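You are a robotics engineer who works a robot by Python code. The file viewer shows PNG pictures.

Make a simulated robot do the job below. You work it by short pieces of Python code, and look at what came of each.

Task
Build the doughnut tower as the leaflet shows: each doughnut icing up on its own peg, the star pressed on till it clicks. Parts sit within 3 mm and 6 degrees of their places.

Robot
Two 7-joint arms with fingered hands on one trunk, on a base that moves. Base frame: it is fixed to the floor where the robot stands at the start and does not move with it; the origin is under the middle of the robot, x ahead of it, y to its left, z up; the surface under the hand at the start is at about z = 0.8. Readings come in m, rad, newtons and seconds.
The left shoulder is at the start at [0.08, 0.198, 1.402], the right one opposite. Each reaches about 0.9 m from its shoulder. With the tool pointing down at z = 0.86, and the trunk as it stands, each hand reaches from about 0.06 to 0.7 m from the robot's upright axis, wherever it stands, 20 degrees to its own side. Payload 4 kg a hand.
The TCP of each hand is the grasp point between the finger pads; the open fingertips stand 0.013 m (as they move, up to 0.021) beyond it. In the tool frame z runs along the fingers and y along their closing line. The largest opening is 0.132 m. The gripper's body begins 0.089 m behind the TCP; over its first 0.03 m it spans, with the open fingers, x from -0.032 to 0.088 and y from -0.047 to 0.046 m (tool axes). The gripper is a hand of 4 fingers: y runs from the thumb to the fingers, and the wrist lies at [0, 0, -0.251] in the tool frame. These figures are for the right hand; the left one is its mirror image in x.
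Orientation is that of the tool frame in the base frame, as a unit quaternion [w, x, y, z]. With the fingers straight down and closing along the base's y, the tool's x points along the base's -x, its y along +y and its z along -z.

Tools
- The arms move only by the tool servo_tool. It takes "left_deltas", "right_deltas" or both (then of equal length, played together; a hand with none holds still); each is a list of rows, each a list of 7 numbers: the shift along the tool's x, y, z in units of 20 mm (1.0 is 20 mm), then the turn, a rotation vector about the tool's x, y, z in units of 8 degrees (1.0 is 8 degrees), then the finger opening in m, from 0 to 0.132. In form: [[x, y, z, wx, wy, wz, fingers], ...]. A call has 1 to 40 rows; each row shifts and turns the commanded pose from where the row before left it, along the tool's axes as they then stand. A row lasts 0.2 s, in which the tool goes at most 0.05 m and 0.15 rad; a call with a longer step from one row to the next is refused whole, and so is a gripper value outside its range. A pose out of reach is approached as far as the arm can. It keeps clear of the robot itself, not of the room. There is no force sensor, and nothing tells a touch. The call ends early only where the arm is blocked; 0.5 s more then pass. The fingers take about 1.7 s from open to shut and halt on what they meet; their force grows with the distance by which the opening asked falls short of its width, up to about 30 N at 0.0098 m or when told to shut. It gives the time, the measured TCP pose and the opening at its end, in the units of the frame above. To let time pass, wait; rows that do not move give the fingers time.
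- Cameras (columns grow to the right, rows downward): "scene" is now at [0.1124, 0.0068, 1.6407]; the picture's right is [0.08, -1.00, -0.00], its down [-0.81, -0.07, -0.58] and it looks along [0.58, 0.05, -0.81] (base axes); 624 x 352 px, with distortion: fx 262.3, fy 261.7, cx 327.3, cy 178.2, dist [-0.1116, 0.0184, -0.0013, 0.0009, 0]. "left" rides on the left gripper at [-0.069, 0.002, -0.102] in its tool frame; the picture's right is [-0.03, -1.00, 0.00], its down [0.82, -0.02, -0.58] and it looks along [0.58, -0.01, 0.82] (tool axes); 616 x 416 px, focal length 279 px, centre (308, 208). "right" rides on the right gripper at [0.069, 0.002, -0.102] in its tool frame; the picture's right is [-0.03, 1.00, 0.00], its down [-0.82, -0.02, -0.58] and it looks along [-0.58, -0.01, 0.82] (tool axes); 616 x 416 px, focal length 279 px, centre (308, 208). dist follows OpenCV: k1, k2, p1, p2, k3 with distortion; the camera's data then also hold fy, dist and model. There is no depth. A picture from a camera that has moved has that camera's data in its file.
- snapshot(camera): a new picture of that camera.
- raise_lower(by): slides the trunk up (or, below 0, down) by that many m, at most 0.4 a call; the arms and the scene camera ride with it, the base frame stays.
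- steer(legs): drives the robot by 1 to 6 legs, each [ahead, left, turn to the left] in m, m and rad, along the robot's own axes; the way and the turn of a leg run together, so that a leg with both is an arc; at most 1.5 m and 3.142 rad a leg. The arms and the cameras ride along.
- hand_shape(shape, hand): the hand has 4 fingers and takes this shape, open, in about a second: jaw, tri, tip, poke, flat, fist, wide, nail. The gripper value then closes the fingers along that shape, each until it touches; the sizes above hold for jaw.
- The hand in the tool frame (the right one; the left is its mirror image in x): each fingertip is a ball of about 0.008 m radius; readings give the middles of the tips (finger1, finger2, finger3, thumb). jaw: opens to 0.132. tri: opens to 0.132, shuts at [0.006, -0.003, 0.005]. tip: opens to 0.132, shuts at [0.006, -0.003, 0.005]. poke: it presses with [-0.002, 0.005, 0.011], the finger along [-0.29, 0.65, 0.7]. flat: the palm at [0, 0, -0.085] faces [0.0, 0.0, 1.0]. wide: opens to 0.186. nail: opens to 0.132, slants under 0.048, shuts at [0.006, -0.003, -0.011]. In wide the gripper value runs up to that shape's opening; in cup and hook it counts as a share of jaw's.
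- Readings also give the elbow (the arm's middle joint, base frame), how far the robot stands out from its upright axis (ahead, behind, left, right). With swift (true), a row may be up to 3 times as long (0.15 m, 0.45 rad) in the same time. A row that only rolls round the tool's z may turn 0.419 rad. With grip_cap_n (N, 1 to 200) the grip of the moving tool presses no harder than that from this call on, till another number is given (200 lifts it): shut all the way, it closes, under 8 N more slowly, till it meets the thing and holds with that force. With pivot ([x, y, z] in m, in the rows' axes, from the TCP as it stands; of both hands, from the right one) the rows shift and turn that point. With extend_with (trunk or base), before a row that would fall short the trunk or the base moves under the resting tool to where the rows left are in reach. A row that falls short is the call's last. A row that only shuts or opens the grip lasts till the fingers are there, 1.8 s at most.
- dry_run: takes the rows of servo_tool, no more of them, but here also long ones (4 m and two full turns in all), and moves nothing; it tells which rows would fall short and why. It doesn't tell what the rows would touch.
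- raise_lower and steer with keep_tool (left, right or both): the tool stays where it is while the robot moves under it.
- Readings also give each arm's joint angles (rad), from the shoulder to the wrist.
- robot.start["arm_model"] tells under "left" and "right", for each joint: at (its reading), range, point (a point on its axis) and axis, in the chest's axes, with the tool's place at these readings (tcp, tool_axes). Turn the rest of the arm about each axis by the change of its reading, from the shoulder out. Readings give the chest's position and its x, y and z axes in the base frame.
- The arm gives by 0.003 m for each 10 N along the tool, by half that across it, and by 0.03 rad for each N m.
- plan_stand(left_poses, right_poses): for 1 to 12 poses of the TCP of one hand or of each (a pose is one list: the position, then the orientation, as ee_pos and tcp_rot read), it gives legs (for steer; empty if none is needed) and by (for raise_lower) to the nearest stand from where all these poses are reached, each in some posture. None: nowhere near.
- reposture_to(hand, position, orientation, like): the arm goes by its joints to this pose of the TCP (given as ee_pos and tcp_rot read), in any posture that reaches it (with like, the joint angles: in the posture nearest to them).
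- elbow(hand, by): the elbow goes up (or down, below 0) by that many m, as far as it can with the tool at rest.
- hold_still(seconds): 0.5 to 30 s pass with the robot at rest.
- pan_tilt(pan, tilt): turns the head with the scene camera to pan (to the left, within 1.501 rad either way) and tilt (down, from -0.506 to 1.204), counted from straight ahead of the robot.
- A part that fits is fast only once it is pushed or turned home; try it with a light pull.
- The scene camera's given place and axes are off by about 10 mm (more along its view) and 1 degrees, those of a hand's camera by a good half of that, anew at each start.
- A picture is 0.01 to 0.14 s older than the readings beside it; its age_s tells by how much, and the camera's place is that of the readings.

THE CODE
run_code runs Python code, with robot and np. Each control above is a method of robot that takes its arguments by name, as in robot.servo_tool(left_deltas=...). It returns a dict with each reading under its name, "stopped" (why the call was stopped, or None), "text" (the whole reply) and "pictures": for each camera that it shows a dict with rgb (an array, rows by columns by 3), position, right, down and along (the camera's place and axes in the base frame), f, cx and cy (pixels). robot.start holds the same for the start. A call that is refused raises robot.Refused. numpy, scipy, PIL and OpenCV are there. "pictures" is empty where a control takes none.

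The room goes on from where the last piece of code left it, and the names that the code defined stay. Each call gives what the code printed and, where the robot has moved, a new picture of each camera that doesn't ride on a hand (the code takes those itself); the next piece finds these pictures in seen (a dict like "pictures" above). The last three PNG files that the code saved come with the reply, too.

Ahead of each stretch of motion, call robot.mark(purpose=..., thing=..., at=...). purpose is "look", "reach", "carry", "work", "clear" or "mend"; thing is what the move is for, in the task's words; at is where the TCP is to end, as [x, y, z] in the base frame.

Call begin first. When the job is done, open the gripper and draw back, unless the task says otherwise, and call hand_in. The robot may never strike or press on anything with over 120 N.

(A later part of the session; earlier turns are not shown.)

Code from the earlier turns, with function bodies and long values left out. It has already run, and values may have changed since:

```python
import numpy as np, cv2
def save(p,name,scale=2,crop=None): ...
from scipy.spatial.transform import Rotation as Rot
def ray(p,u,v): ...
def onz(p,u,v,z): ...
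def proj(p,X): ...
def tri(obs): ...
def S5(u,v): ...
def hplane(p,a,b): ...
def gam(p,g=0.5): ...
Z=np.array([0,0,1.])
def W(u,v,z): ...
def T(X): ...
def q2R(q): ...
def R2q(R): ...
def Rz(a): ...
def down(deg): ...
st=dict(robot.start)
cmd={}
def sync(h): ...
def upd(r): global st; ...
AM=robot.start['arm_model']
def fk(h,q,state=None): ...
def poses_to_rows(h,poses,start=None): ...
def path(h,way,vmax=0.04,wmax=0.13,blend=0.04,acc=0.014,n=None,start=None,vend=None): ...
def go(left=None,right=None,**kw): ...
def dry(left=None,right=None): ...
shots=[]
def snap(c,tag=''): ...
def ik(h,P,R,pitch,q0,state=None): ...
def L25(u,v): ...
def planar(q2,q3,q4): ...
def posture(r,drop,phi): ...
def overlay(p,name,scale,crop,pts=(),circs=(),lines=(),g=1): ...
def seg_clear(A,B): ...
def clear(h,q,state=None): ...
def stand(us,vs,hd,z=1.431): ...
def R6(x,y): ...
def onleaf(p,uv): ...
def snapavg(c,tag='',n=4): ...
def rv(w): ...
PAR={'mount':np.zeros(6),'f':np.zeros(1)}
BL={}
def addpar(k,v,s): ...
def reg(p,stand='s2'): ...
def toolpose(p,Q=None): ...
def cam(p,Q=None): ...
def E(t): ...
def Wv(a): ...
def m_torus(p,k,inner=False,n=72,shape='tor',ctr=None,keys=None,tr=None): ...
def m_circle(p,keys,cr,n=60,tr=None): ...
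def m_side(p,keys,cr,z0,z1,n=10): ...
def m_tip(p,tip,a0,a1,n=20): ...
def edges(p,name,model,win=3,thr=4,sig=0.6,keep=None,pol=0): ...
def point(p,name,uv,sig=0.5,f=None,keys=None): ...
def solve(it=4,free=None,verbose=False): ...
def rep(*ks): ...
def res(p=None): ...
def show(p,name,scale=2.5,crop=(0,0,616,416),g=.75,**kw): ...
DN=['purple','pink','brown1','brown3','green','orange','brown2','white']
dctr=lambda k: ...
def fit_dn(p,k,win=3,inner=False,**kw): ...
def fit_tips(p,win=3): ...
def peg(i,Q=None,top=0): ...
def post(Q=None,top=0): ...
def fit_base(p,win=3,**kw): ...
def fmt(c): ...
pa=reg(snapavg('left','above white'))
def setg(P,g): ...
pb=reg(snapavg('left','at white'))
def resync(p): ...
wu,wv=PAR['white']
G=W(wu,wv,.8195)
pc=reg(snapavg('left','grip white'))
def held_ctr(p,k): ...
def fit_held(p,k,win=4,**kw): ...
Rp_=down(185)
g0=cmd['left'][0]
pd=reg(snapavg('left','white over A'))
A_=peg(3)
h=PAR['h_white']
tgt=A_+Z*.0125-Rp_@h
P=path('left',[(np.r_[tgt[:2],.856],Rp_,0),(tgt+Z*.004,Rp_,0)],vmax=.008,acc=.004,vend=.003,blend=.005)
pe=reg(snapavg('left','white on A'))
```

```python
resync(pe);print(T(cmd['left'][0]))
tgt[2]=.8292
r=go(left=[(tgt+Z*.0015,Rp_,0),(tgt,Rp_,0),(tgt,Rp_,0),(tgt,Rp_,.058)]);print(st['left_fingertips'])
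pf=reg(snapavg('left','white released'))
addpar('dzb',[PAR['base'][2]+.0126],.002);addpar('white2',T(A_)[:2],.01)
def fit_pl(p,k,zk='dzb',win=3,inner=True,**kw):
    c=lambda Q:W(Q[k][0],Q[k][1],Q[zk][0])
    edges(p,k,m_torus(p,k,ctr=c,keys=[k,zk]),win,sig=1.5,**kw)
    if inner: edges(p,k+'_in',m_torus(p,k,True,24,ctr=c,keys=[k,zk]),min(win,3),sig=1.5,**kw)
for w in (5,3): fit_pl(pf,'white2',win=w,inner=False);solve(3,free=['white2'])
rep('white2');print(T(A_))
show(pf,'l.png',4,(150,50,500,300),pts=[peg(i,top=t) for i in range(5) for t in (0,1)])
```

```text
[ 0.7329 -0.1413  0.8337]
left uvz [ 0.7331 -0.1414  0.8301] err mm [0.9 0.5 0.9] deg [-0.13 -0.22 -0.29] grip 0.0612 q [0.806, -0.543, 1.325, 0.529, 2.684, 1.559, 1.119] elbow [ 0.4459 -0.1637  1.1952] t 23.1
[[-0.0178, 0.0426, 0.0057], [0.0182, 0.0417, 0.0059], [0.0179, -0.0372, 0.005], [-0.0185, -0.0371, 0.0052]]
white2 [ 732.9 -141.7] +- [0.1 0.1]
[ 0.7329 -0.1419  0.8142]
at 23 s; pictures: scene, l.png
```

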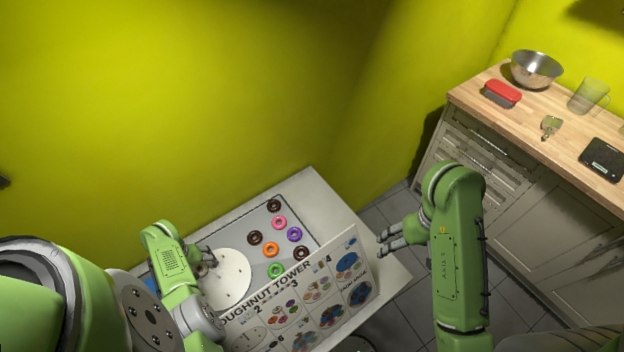

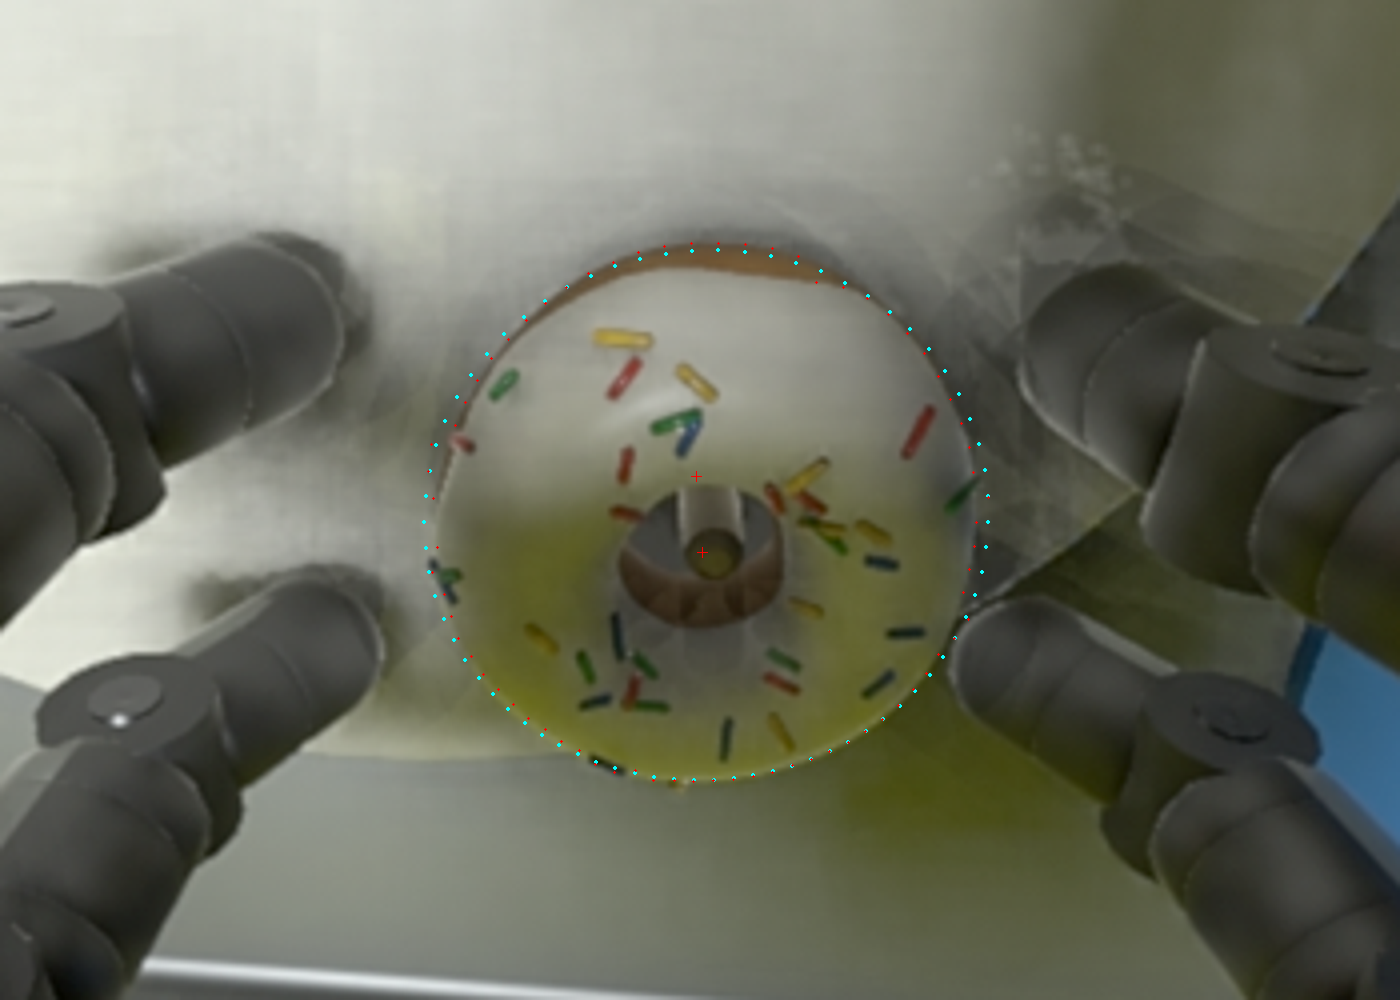

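```python
def simik(q,poses,wt=None,sub=4,start=None):
    q=np.array(q,float);lo,hi=np.array(AM['left']['range']).T;out=[]
    wt=np.ones(7) if wt is None else wt
    pts,axs,tcp,Rt=fk('left',q);p0,R0=start or (tcp,Rt);off=tcp-p0
    for P,R,_ in poses:
        for _ in range(sub):
            pts,axs,tcp,Rt=fk('left',q);J=np.r_[np.cross(axs,tcp-pts).T,axs.T]
            e=np.r_[P+off-tcp,Rot.from_matrix(R@Rt.T).as_rotvec()];Wi=np.diag(1/wt)
            for _ in range(3):
                d=Wi@J.T@np.linalg.solve(J@Wi@J.T+1e-6*np.eye(6),e)
                bad=((q+d>hi-.02)&(d>0))|((q+d<lo+.02)&(d<0))
                if not bad.any():break
                Wi[bad,bad]=1e-6
            q=q+d*(.5 if np.abs(d).max()>.05 else 1)
        out.append(q.copy())
    return out
qs=[s['st']['left_joint angles'] for s in (pa,pb,pc,pd,pe)]
def seg(a,b,n=12): return [(a['P0']+(b['P0']-a['P0'])*t,a['R0']@rv(Rot.from_matrix(a['R0'].T@b['R0']).as_rotvec()*t),0) for t in np.linspace(0,1,n)[1:]]
for a,b in ((pa,pb),(pc,pd),(pd,pe)):
    print(simik(a['st']['left_joint angles'],seg(a,b),start=(a['P0'],a['R0']))[-1].round(2),b['st']['left_joint angles'])
def predict(P,full=False):
    Q=simik(st['left_joint angles'],P,start=(cmd['left'][0],cmd['left'][1]));C=[clear('left',q) for q in Q]
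    print('pred q',Q[-1].round(2),'sum',round(Q[-1][1:4].sum(),2),'min clear',{k:round(float(min(c[k] for c in C)),3) for k in C[0]})
for k in DN:
    u,v=PAR[k];print(k,end=' ');predict(path('left',[(cmd['left'][0]+Z*.05,Rp_,0),(W(u,v,.87),down(180),0),(W(u,v,.8195),down(180),0)]))
```

```text
[0.28 0.12 0.93 0.17 2.72 1.44 1.61] [0.284, 0.096, 0.927, 0.225, 2.71, 1.478, 1.59]
[ 0.81 -0.65  1.55  0.45  2.66  1.62  1.1 ] [0.813, -0.63, 1.457, 0.56, 2.646, 1.662, 1.079]
[ 0.81 -0.54  1.35  0.52  2.68  1.57  1.11] [0.813, -0.546, 1.337, 0.527, 2.681, 1.574, 1.115]
purple pred q [-0.1  -0.22  1.08  0.46  2.68  1.56  1.95] sum 1.31 min clear {'up': 0.065, 'el': 0.03, 'fore': 0.035, 'wr': 0.125, 'cam': 0.108}
pink pred q [ 0.05 -0.    0.93  0.36  2.69  1.53  1.81] sum 1.28 min clear {'up': 0.074, 'el': 0.049, 'fore': 0.054, 'wr': 0.197, 'cam': 0.164}
brown1 pred q [0.11 0.48 0.49 0.22 2.74 1.41 1.79] sum 1.19 min clear {'up': 0.084, 'el': 0.048, 'fore': 0.053, 'wr': 0.2, 'cam': 0.17}
brown3 pred q [-0.22 -0.53  1.23  0.61  2.68  1.57  2.06] sum 1.32 min clear {'up': 0.078, 'el': 0.019, 'fore': 0.011, 'wr': 0.053, 'cam': 0.047}
green pred q [ 0.   -0.88  1.37  0.79  2.7   1.52  1.86] sum 1.28 min clear {'up': 0.084, 'el': 0.039, 'fore': 0.008, 'wr': 0.054, 'cam': 0.048}
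orange pred q [ 0.09 -0.54  1.26  0.59  2.68  1.56  1.75] sum 1.31 min clear {'up': 0.076, 'el': 0.021, 'fore': 0.025, 'wr': 0.127, 'cam': 0.111}
brown2 pred q [ 0.25 -0.31  1.15  0.46  2.68  1.55  1.59] sum 1.3 min clear {'up': 0.066, 'el': 0.048, 'fore': 0.053, 'wr': 0.197, 'cam': 0.164}
white pred q [0.28 0.11 0.85 0.3  2.71 1.5  1.58] sum 1.26 min clear {'up': 0.084, 'el': 0.048, 'fore': 0.053, 'wr': 0.2, 'cam': 0.17}
at 23 s; pictures: none, as the robot has not moved
```

```python
def drop_blocks(p,*names):
    for n in names: BL.pop((p['id'],n),None)
resync(pf);cmd['left'][2]=.058
g0=cmd['left'][0];u,v=PAR['purple']
robot.mark(purpose='reach',thing='purple doughnut',at=list(W(u,v,.8195)))
P=path('left',[(g0+Z*.048,Rp_,.058),(W(.745,-.23,.88),down(183),.056),(W(u,v,.872),down(180),.053)],vmax=.04,acc=.009,blend=.03);print(len(P));predict(P)
r=go(left=P);print(fmt(clear('left',st['left_joint angles'])))
pg=reg(snapavg('left','above purple'))
def tray_fit(p,ks,win=(4,2)):
    for w in win:
        for k in ks: fit_dn(p,k,w)
        solve(2)
tray_fit(pg,['purple']);rep('purple',pg['k'],'dz');res(pg);show(pg,'l.png',circs=[(dctr(k)(PAR),.0277) for k in ('pink','orange','brown1','brown2')])
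resync(pg);predict(path('left',[(W(u,v,.8195),down(180),0)]))
```

```text
14
pred q [-0.1  -0.33  1.25  0.51  2.61  1.72  1.88] sum 1.43 min clear {'up': 0.082, 'el': 0.046, 'fore': 0.051, 'wr': 0.125, 'cam': 0.102}
left uvz [ 0.6586 -0.4638  0.8705] err mm [ 1.3 -1.1 -1.5] deg [0.48 0.17 0.3 ] grip 0.0537 q [-0.105, -0.314, 1.232, 0.515, 2.608, 1.73, 1.883] elbow [ 0.4596 -0.2435  1.2004] t 26.4
{'up': 0.079, 'el': 0.051, 'fore': 0.056, 'wr': 0.127, 'cam': 0.105}
purple [ 657.4 -463. ] +- [0.4 0.4]
shot17 [-0.2  0.5 -0.6  0.1  0.1 -0. ] +- [0.4 0.4 0.4 1.5 1.5 1.5]
dz [816.5] +- [0.6]
{(17, 'purple'): (71, 0.55)}
pred q [-0.1  -0.22  1.06  0.48  2.68  1.57  1.95] sum 1.32 min clear {'up': 0.062, 'el': 0.028, 'fore': 0.033, 'wr': 0.126, 'cam': 0.111}
at 26 s; pictures: scene, l.png
```

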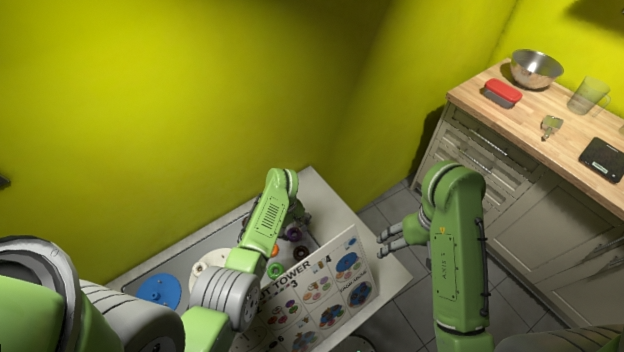

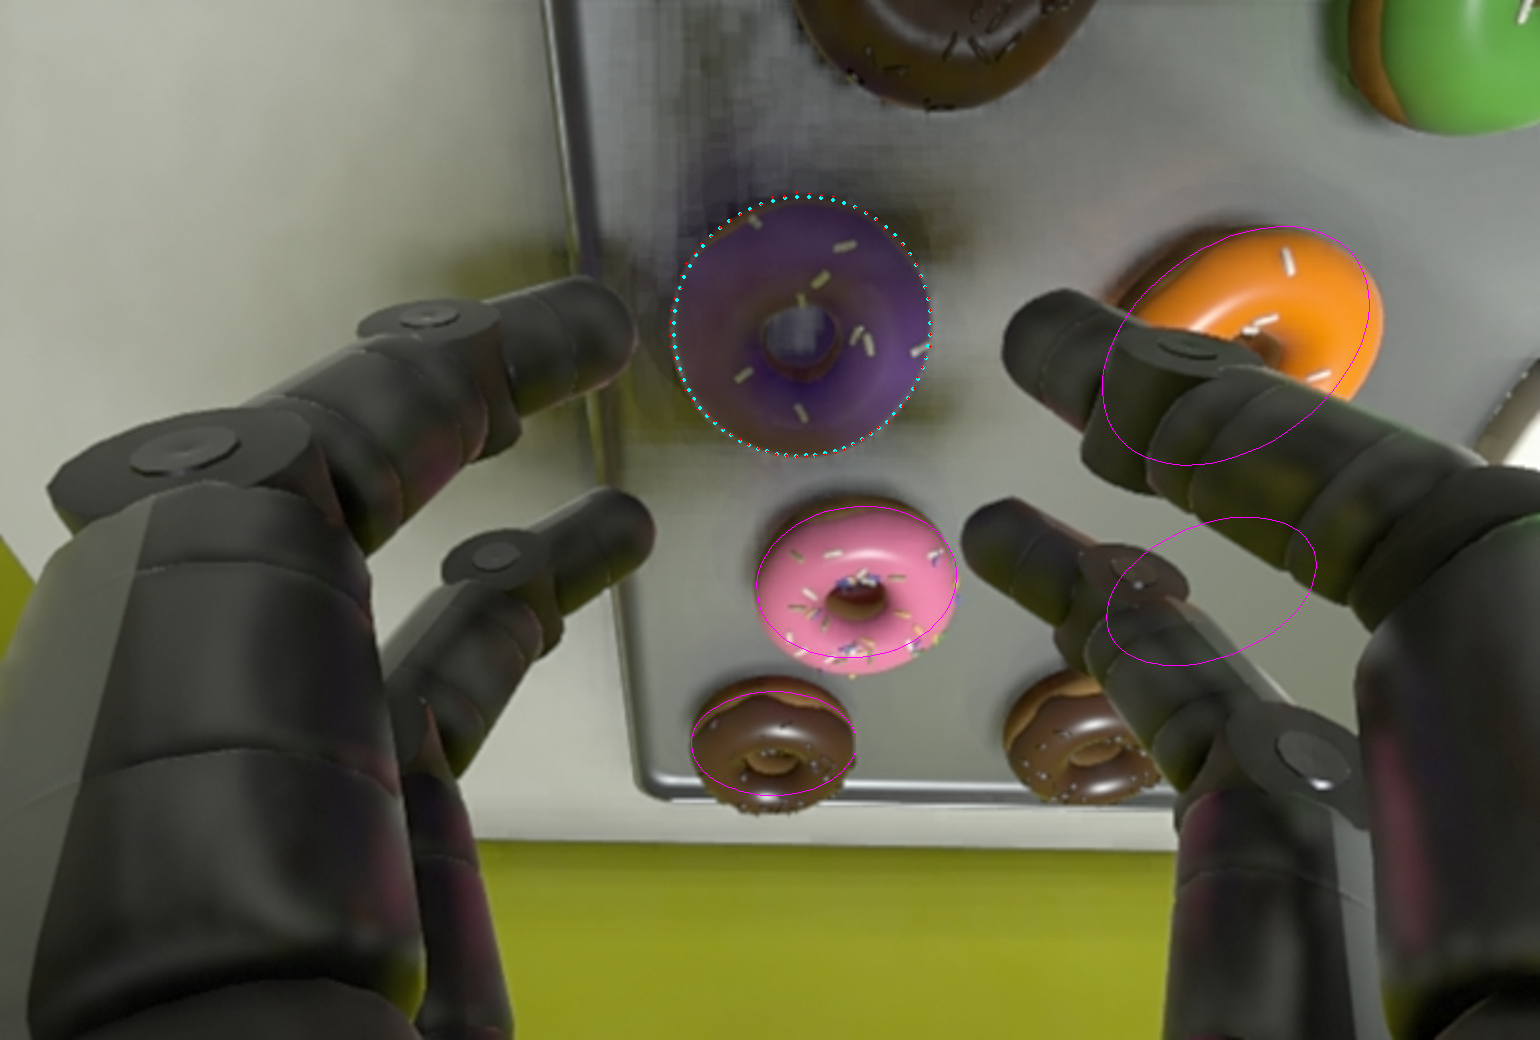

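```python
cg=cam(pg);print(T(onz(cg,*L25(1090,737),.8165)))
psn=snap('scene','purple');save(psn,'s.png',6,(130,150,390,340))
show(pg,'l.png',5,(260,170,560,360),circs=[(dctr(k)(PAR),.0277) for k in ('pink','orange','brown1','brown2','white')])
```

```text
[ 0.7924 -0.3585  0.8165]
at 26 s; pictures: s.png, l.png
```

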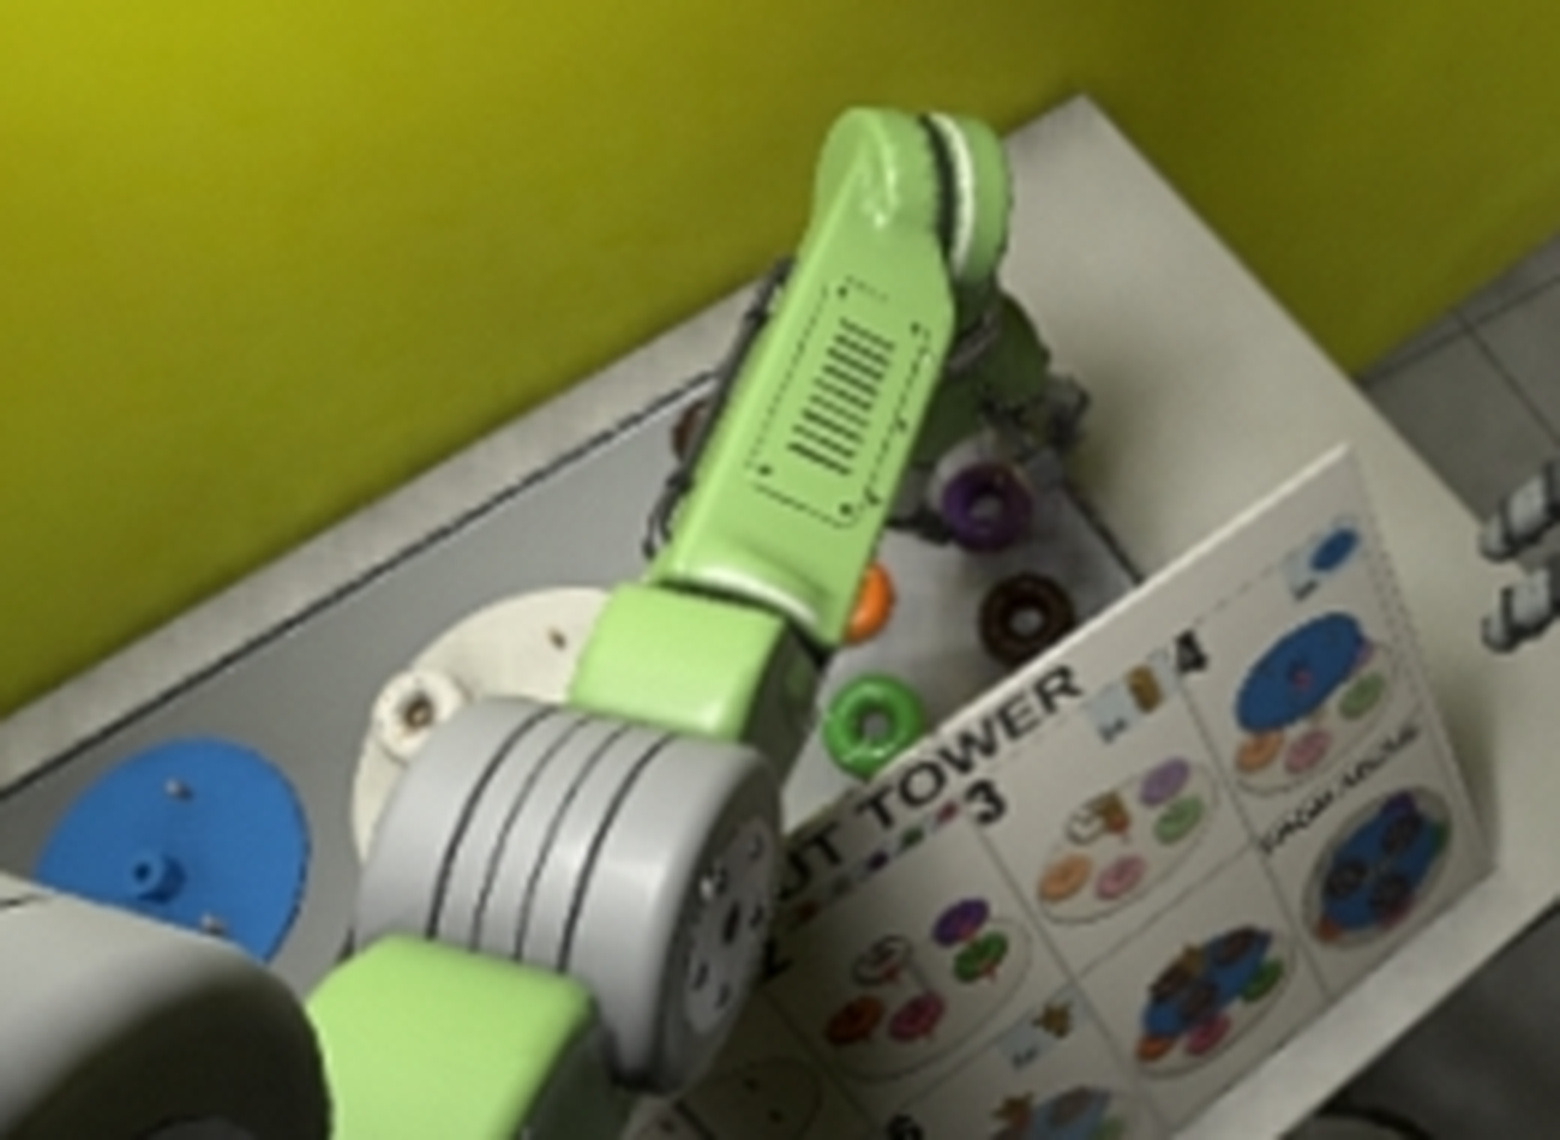

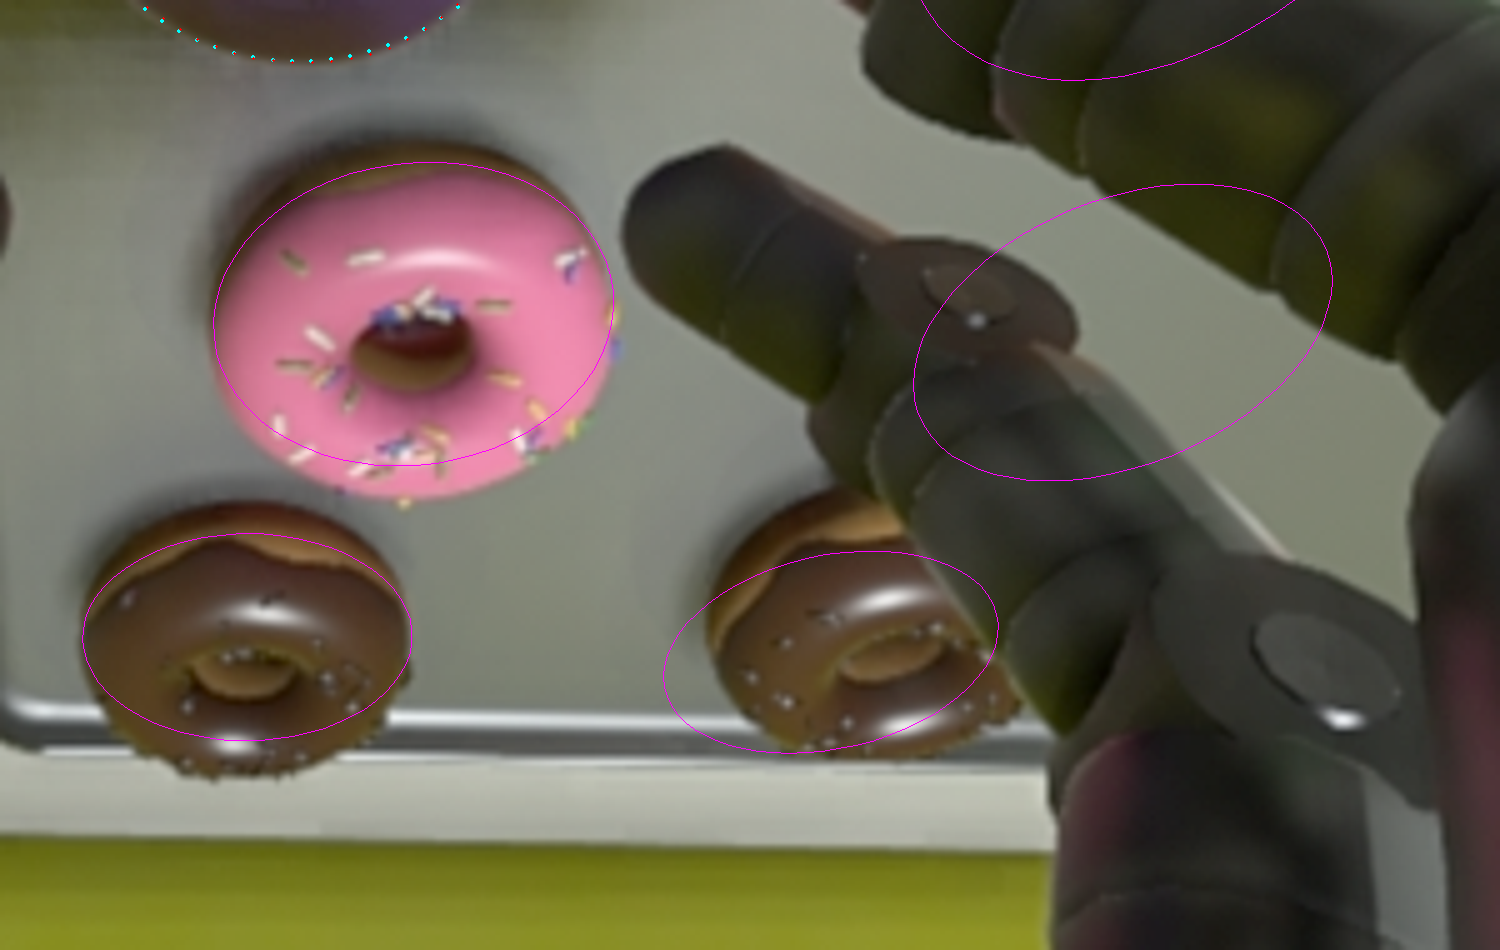

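```python
addpar('brown2b',[.7924,-.3585],.02)
def grasp_rows(u,v,R,z=.8195,g=.053,top=.856):
    P=path('left',[(W(u,v,top),R,g),(W(u,v,z),R,g)],vmax=.014,acc=.006,vend=.0035,blend=.006)
    return P+[(P[-1][0],R,g),(P[-1][0],R,0.0)]
u,v=PAR['purple']
r=go(left=grasp_rows(u,v,down(180)),grip_cap_n=3);print(st['left_fingertips'],fmt(clear('left',st['left_joint angles'])))
ph=reg(snapavg('left','grip purple'))
addpar('h_purple',[0,0,toolpose(ph)[0][2]-PAR['dz'][0]],[.003,.003,.0007])
for w in (5,3): fit_held(ph,'h_purple',w);solve(3,free=['h_purple'])
rep('h_purple');res(ph);show(ph,'l.png',4,(150,50,500,300))
```

```text
left uvz [ 0.6576 -0.4638  0.8171] err mm [ 0.2 -0.8 -2.4] deg [-0.1   0.13 -0.04] grip 0.0384 q [-0.099, -0.222, 1.049, 0.49, 2.683, 1.569, 1.937] elbow [ 0.464  -0.2471  1.1792] t 28.9
[[-0.0184, 0.0273, 0.0052], [0.0183, 0.0281, 0.0043], [0.018, -0.0271, 0.0058], [-0.0185, -0.0255, 0.0054]] {'up': 0.061, 'el': 0.027, 'fore': 0.032, 'wr': 0.127, 'cam': 0.13}
h_purple [0.4 0.2 2.7] +- [0.2 0.1 0.2]
{(19, 'h_purple'): (71, 0.43), (19, 'h_purple_in'): (24, 0.51)}
at 29 s; pictures: scene, l.png
```

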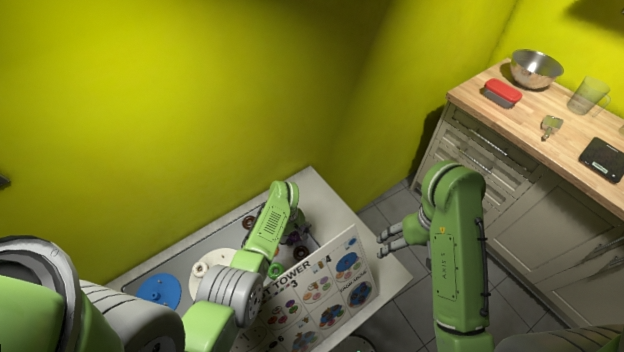

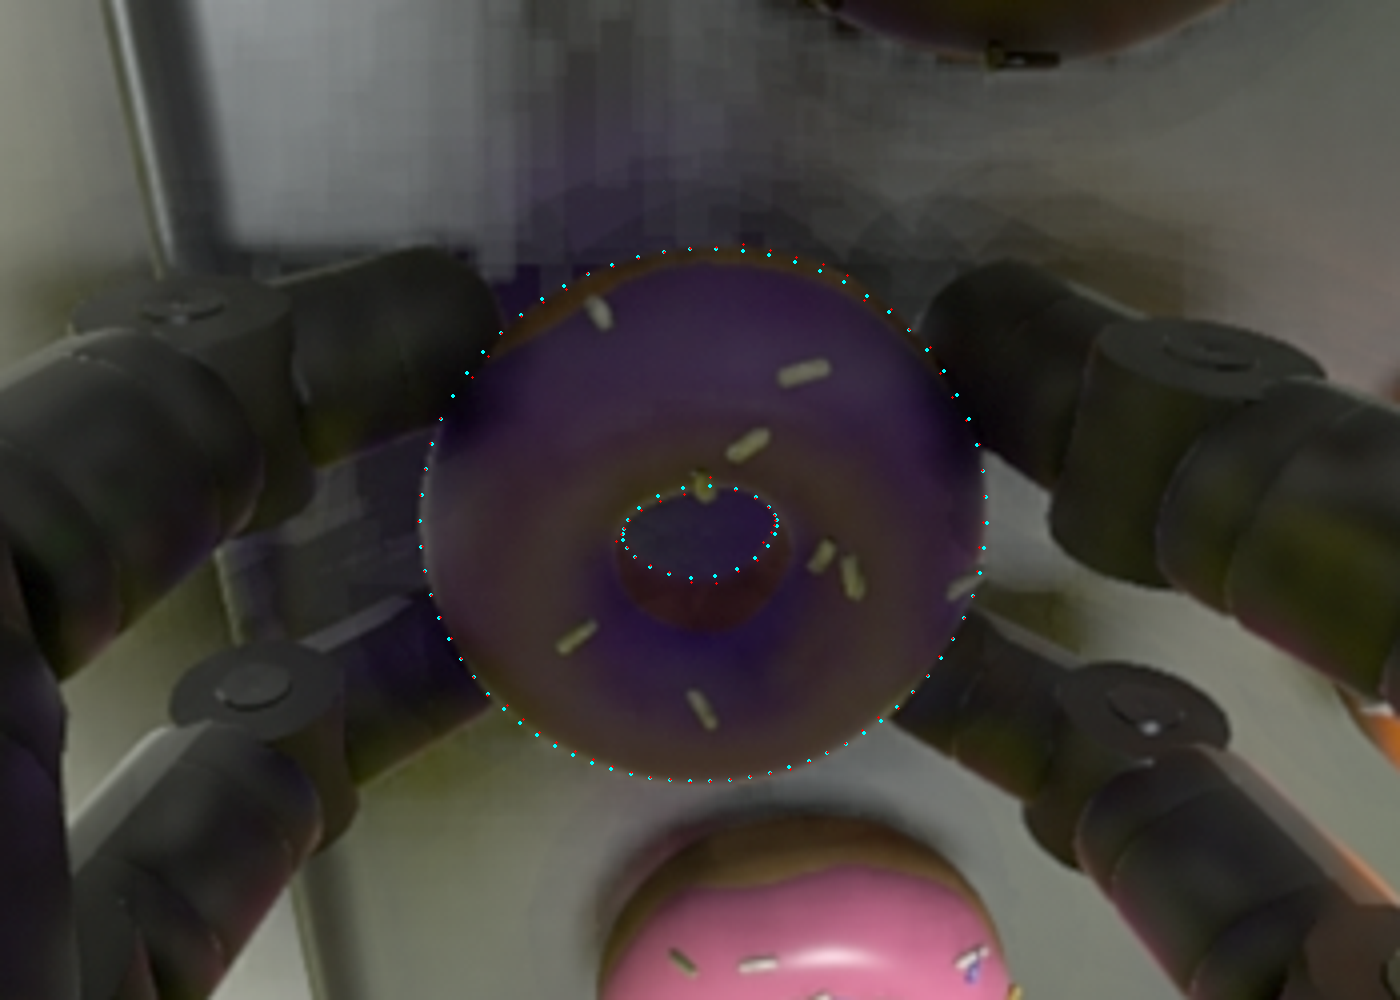

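```python
print(np.array([(T(p['P1']-p['P2'])*1000).round(1) for p in shots if 'P1' in p]))
Rp_=down(178);B_=peg(2);h=PAR['h_purple']
robot.mark(purpose='carry',thing='purple doughnut',at=list(B_+Z*.015))
g0=cmd['left'][0];tgt=B_+Z*.0126-Rp_@h
P=path('left',[(g0+Z*.055,down(180),0),(np.r_[tgt[:2],.876],Rp_,0),(np.r_[tgt[:2],.858],Rp_,0)],vmax=.035,acc=.008,blend=.03);print(len(P));predict(P)
r=go(left=P);print(st['left_fingertips'])
pi_=reg(snapavg('left','purple over B'))
fit_base(pi_,4,keep=lambda uv:(uv[:,1]<105));fit_held(pi_,'h_purple',3);solve(3,free=[pi_['k']]);rep(pi_['k']);res(pi_)
show(pi_,'l.png',pts=[peg(i,top=t) for i in range(5) for t in (0,1)],circs=[(peg(3)+Z*.0126,.0275)])
```

```text
[[-0.4  0.5 -0.1]
 [-1.3 -0.8 -0. ]
 [-0.3  0.3 -0.2]
 [-0.6 -0.3  0.6]
 [-1.5  1.   1.5]
 [-1.9  1.5  0.2]
 [-1.6  0.4 -1.5]
 [-1.4  2.4 -0.3]
 [-1.7 -1.2  0.1]
 [-0.3  0.4  0.6]
 [-2.4  1.7  2.2]]
13
pred q [ 0.57 -0.58  1.37  0.6   2.64  1.66  1.2 ] sum 1.39 min clear {'up': 0.063, 'el': 0.029, 'fore': 0.034, 'wr': 0.126, 'cam': 0.109}
left uvz [ 0.7321 -0.2237  0.8571] err mm [ 0.7  0.  -0.9] deg [ 0.13  0.1  -0.13] grip 0.0354 q [0.569, -0.578, 1.379, 0.581, 2.642, 1.656, 1.199] elbow [ 0.4422 -0.1764  1.2005] t 32.0
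[[-0.0185, 0.0248, 0.0045], [0.0184, 0.0235, 0.0048], [0.0181, -0.0265, 0.0056], [-0.0199, -0.0231, 0.0039]]
shot20 [ 0.3 -0.6  0.3 -0.1 -0.2  0.2] +- [0.5 0.3 0.6 1.5 1.5 1.5]
{(20, 'plate'): (6, 0.27), (20, 'h_purple'): (57, 1.02), (20, 'h_purple_in'): (24, 0.99)}
at 32 s; pictures: scene, l.png
```

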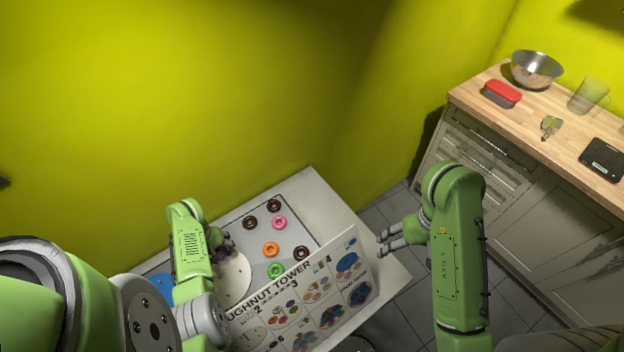

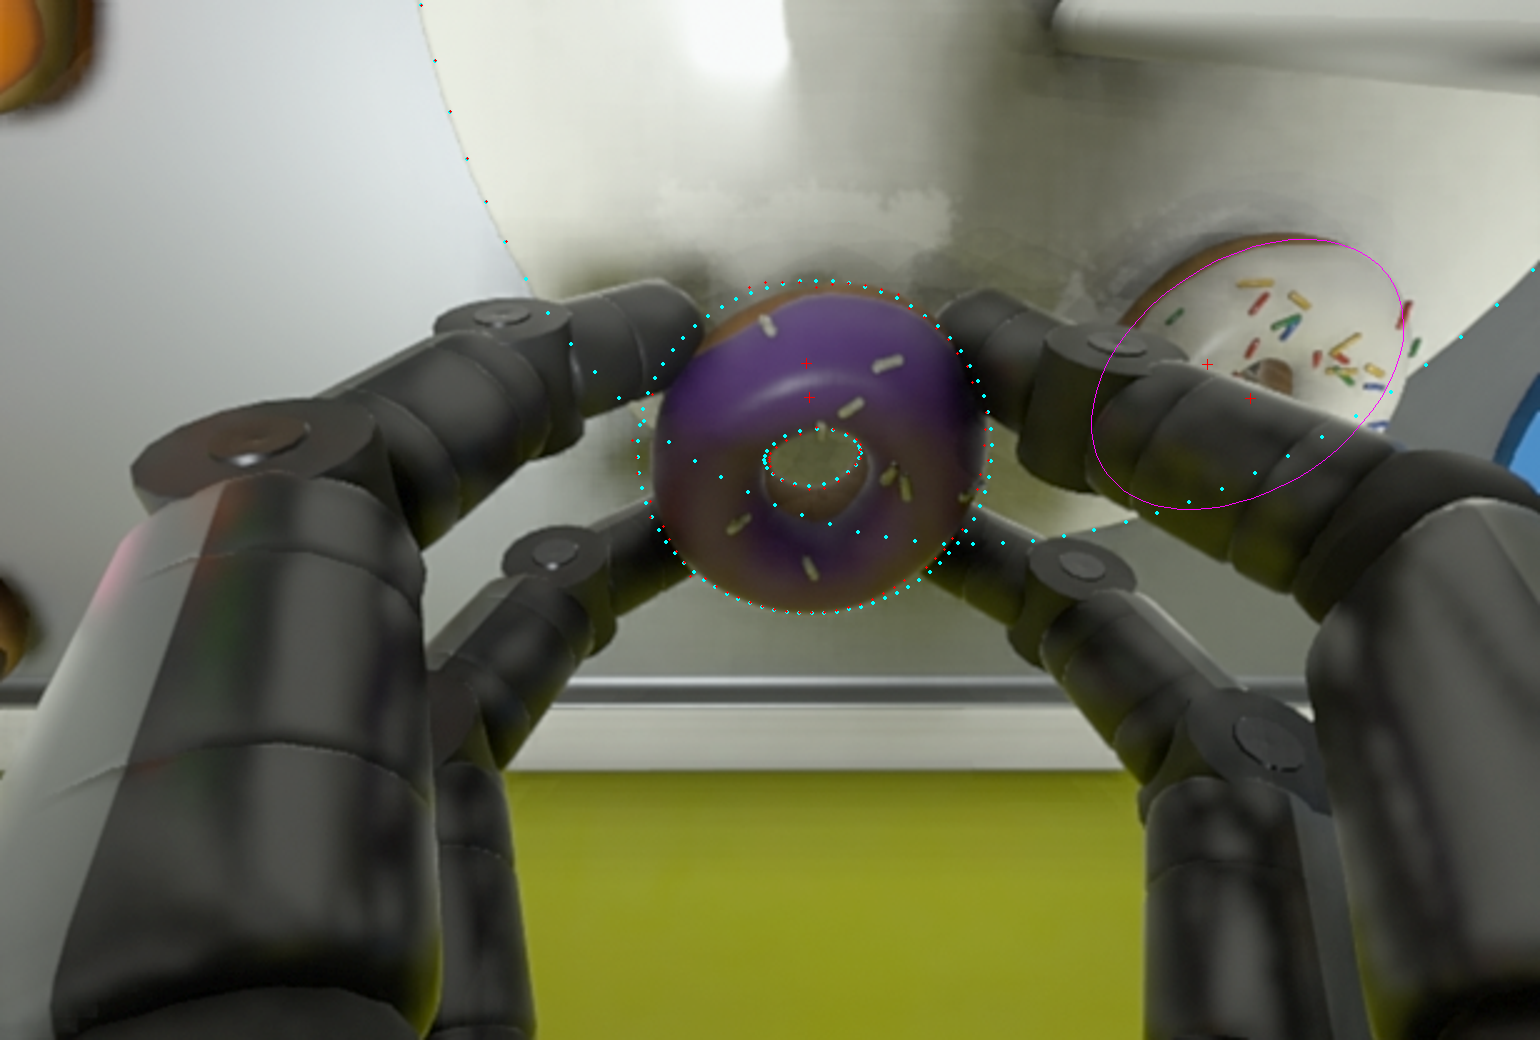

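```python
drop_blocks(pi_,'h_purple','h_purple_in')
def chain(q,way,label=''):
    pts,axs,tcp,Rt=fk('left',q);P=path('left',way,start=(tcp,Rt,0));Q=simik(q,P,start=(tcp,Rt));C=[clear('left',x) for x in Q]
    print(label,Q[-1].round(2),'sum',round(Q[-1][1:4].sum(),2),{k:round(float(min(c[k] for c in C)),3) for k in C[0]});return Q[-1]
def upq(P,R,pitch=1.0,q0=None):
    q,e=ik('left',P,R,pitch,q0 if q0 is not None else st['left_joint angles']);return q
for k,i,ps_ in (('pink',0,180),('green',1,221),('orange',4,140)):
    u,v=PAR[k];X=peg(i)
    for mode in ('as is','up'):
        q=chain(st['left_joint angles'],[(W(u,v,.872),down(180),0)],'  -') if mode=='as is' else upq(W(u,v,.872),down(180))
        q=chain(q,[(W(u,v,.8195),down(180),0)],k+' '+mode+' grasp')
        q=chain(q,[(W(u,v,.875),down(180),0),(X+Z*.06,down(ps_),0),(X+Z*.015,down(ps_),0)],k+' '+mode+' place')
    q=upq(X+Z*.015,down(ps_));print('   best',q.round(2),fmt(clear('left',q)))
```

```text
- [ 0.05 -0.11  1.12  0.41  2.62  1.7   1.74] sum 1.42 {'up': 0.079, 'el': 0.053, 'fore': 0.058, 'wr': 0.198, 'cam': 0.166}
pink as is grasp [ 0.05 -0.    0.92  0.37  2.69  1.53  1.81] sum 1.29 {'up': 0.071, 'el': 0.066, 'fore': 0.074, 'wr': 0.198, 'cam': 0.173}
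pink as is place [ 0.66 -1.02  1.24  1.11  2.67  1.59  1.17] sum 1.33 {'up': 0.074, 'el': 0.049, 'fore': 0.008, 'wr': 0.074, 'cam': 0.062}
pink up grasp [0.05 0.03 1.09 0.04 2.75 1.38 1.86] sum 1.17 {'up': 0.107, 'el': 0.089, 'fore': 0.094, 'wr': 0.198, 'cam': 0.173}
pink up place [ 0.66 -1.09  1.38  0.98  2.7   1.52  1.2 ] sum 1.28 {'up': 0.111, 'el': 0.065, 'fore': 0.014, 'wr': 0.074, 'cam': 0.072}
   best [ 0.66 -1.15  1.54  0.83  2.73  1.44  1.23] {'up': 0.159, 'el': 0.071, 'fore': 0.021, 'wr': 0.075, 'cam': 0.079}
  - [ 0.   -1.    1.49  0.91  2.63  1.68  1.79] sum 1.4 {'up': 0.087, 'el': 0.045, 'fore': 0.043, 'wr': 0.056, 'cam': 0.042}
green as is grasp [ 0.   -0.87  1.34  0.81  2.69  1.53  1.85] sum 1.29 {'up': 0.108, 'el': 0.036, 'fore': 0.006, 'wr': 0.056, 'cam': 0.048}
green as is place [ 0.43 -0.83  1.34  0.82  2.67  1.58  2.12] sum 1.33 {'up': 0.105, 'el': 0.028, 'fore': 0.015, 'wr': 0.056, 'cam': 0.047}
green up grasp [ 0.   -0.91  1.49  0.64  2.72  1.45  1.89] sum 1.22 {'up': 0.118, 'el': 0.045, 'fore': 0.014, 'wr': 0.056, 'cam': 0.048}
green up place [ 0.43 -0.87  1.45  0.7   2.7   1.52  2.14] sum 1.28 {'up': 0.113, 'el': 0.036, 'fore': 0.023, 'wr': 0.056, 'cam': 0.047}
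   best [ 0.43 -0.91  1.66  0.44  2.74  1.4   2.19] {'up': 0.129, 'el': 0.054, 'fore': 0.045, 'wr': 0.122, 'cam': 0.137}
  - [ 0.09 -0.66  1.41  0.68  2.61  1.72  1.68] sum 1.43 {'up': 0.086, 'el': 0.046, 'fore': 0.051, 'wr': 0.129, 'cam': 0.105}
orange as is grasp [ 0.09 -0.54  1.24  0.62  2.68  1.57  1.75] sum 1.32 {'up': 0.072, 'el': 0.018, 'fore': 0.023, 'wr': 0.129, 'cam': 0.112}
orange as is place [ 0.92 -0.91  1.5   0.67  2.71  1.49  0.25] sum 1.26 {'up': 0.077, 'el': 0.025, 'fore': 0.03, 'wr': 0.124, 'cam': 0.104}
orange up grasp [ 0.09 -0.56  1.46  0.3   2.73  1.42  1.8 ] sum 1.2 {'up': 0.098, 'el': 0.041, 'fore': 0.044, 'wr': 0.129, 'cam': 0.112}
orange up place [ 0.92 -0.91  1.51  0.65  2.71  1.49  0.25] sum 1.25 {'up': 0.104, 'el': 0.042, 'fore': 0.033, 'wr': 0.124, 'cam': 0.104}
   best [ 0.92 -0.95  1.66  0.47  2.74  1.4   0.28] {'up': 0.132, 'el': 0.055, 'fore': 0.044, 'wr': 0.126, 'cam': 0.155}
at 32 s; pictures: none, as the robot has not moved
```

```python
def place_rows(tgt,R,g=.056):
    z0=cmd['left'][0][2]
    P=path('left',[(np.r_[tgt[:2],max(z0-.008,tgt[2]+.01)],R,0),(tgt,R,0)],vmax=.009,acc=.004,vend=.0025,blend=.004)
    return P+[(tgt,R,0),(tgt,R,g)]
resync(pi_);print(T(cmd['left'][0]),T(tgt));tgt[2]=.8290
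r=go(left=place_rows(tgt,Rp_));print(st['left_fingertips'])
pj=reg(snapavg('left','purple released'))
addpar('purple2',T(B_)[:2],.01)
def pegtop(p,i,fn=None,keys=['base'],rad=.003,win=4,name=None):
    fn=fn or (lambda Q:peg(i,Q,1))
    return edges(p,name or 'pegtop%d'%i,m_circle(p,keys,lambda Q:(fn(Q),rad),16),win,sig=1.0)
for w in (5,3): fit_pl(pj,'purple2',win=w,inner=False);solve(3,free=['purple2'])
rep('purple2');print(T(B_))
show(pj,'l.png',4,(150,50,500,300),pts=[peg(i,top=t) for i in range(5) for t in (0,1)])
```

```text
[ 0.7312 -0.2244  0.8568] [ 0.7314 -0.2238  0.8301]
left uvz [ 0.7338 -0.2231  0.8307] err mm [2.4 0.7 1.7] deg [-0.16 -0.32 -0.13] grip 0.0553 q [0.572, -0.524, 1.285, 0.564, 2.679, 1.573, 1.229] elbow [ 0.4457 -0.1763  1.1897] t 35.1
[[-0.0181, 0.0382, 0.0058], [0.0176, 0.035, 0.0045], [0.018, -0.0392, 0.0054], [-0.0188, -0.0331, 0.0045]]
purple2 [ 733.8 -223.2] +- [0.1 0.1]
[ 0.7318 -0.224   0.8148]
at 35 s; pictures: scene, l.png
```

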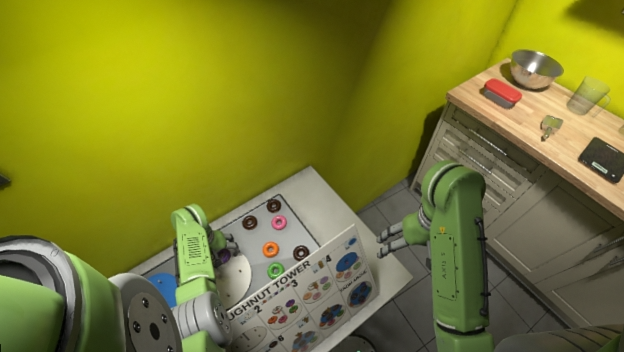

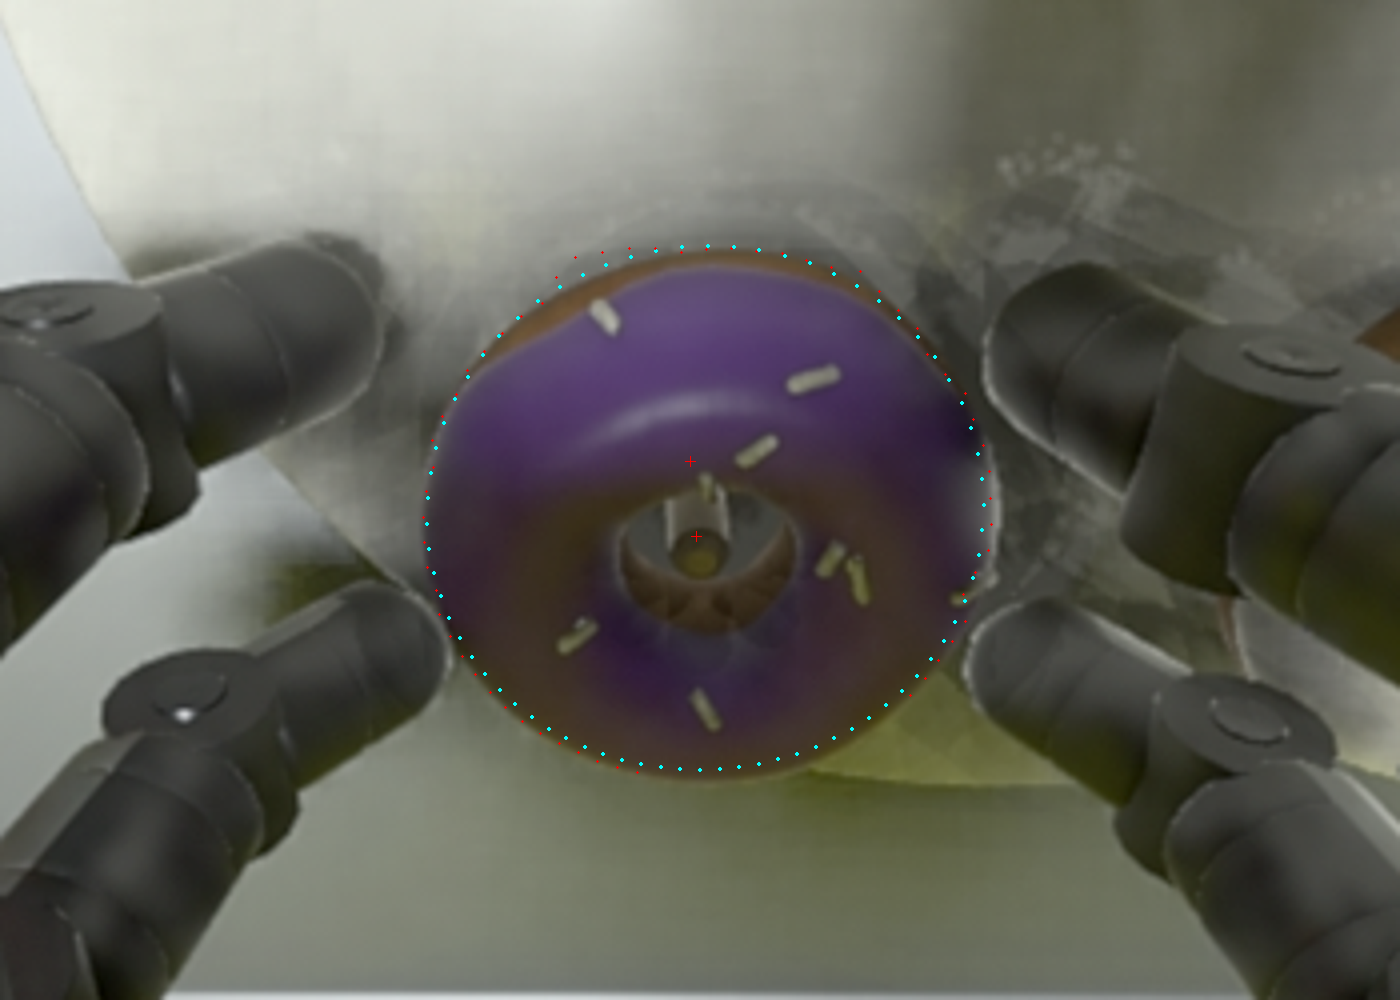

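```python
MASK=np.ones((416,616),np.uint8)
cv2.fillPoly(MASK,[np.array([(0,178),(50,155),(165,112),(225,103),(295,108),(298,165),(295,240),(215,305),(208,416),(0,416)]),np.array([(616,180),(470,122),(400,108),(365,112),(360,240),(460,320),(460,416),(616,416)])],0)
cv2.circle(MASK,(325,180),80,0,-1)
def vis(uv):
    x=np.clip(uv[:,0].round().astype(int),0,615);y=np.clip(uv[:,1].round().astype(int),0,415);return MASK[y,x]>0
def notnear(p,Xs,r):
    c=cam(p)
    def f(uv):
        ok=np.ones(len(uv),bool)
        for X in Xs:
            d=np.array([ray(c,*q)[1] for q in uv]);w=X-c['position'];ok&=np.linalg.norm(np.cross(d,w),axis=1)>r
        return ok
    return f
placed=[3,2]
def base_edges(p,win=4):
    nn=notnear(p,[peg(i)+Z*.0126 for i in placed],.031)
    return edges(p,'plate',m_circle(p,['base'],lambda Q:(post(Q),Q['base'][3]),180),win,sig=1.0,pol=-1,keep=lambda uv:vis(uv)&nn(uv))
def C4(x,y): return (150+x/4-.5,50+y/4-.5)
point(pj,'peg2',C4(699,553),.7,f=lambda Q:peg(2,Q,1),keys=['base'])
point(pf,'peg3',C4(714,553),.7,f=lambda Q:peg(3,Q,1),keys=['base'])
for w in (4,2.5):
    for p in (pd,pe,pf,pi_,pj): base_edges(p,w)
    fit_pl(pj,'purple2',win=w,inner=False);solve(3)
rep('mount','base','dzb','dz','tor','purple2','white2',pj['k']);print(T(peg(2)),T(peg(3)));res(pj)
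show(pj,'l.png',pts=[peg(i,top=t) for i in range(5) for t in (0,1)])
```

```text
mount [12.5  5.8  9.  -3.6 -1.7 -2.7] +- [0.2 0.3 0.4 1.4 1.6 1. ]
base [ 675.6 -181.9  814.8  103.2   70.3 3131.4   16.     3.    91.4    3.8] +- [0.4 0.3 0.7 0.3 0.4 3.6 0.7 2.  1.5 0.4]
dzb [826.4] +- [0.6]
dz [816.4] +- [0.5]
tor [17.9  9.8 12.8] +- [0.1 0.1 0.2]
purple2 [ 733.2 -223.4] +- [0.5 0.4]
white2 [ 733.7 -141.8] +- [0.5 0.4]
shot21 [-0.6 -0.3 -0.8 -0.3  0.1  0.2] +- [0.4 0.3 0.4 1.5 1.5 1.5]
[ 0.7321 -0.2238  0.8148] [ 0.7329 -0.1411  0.8148]
{(21, 'purple2'): (72, 0.44), (21, 'peg2'): (1, 0.64), (21, 'plate'): (9, 0.18)}
at 35 s; pictures: l.png
```

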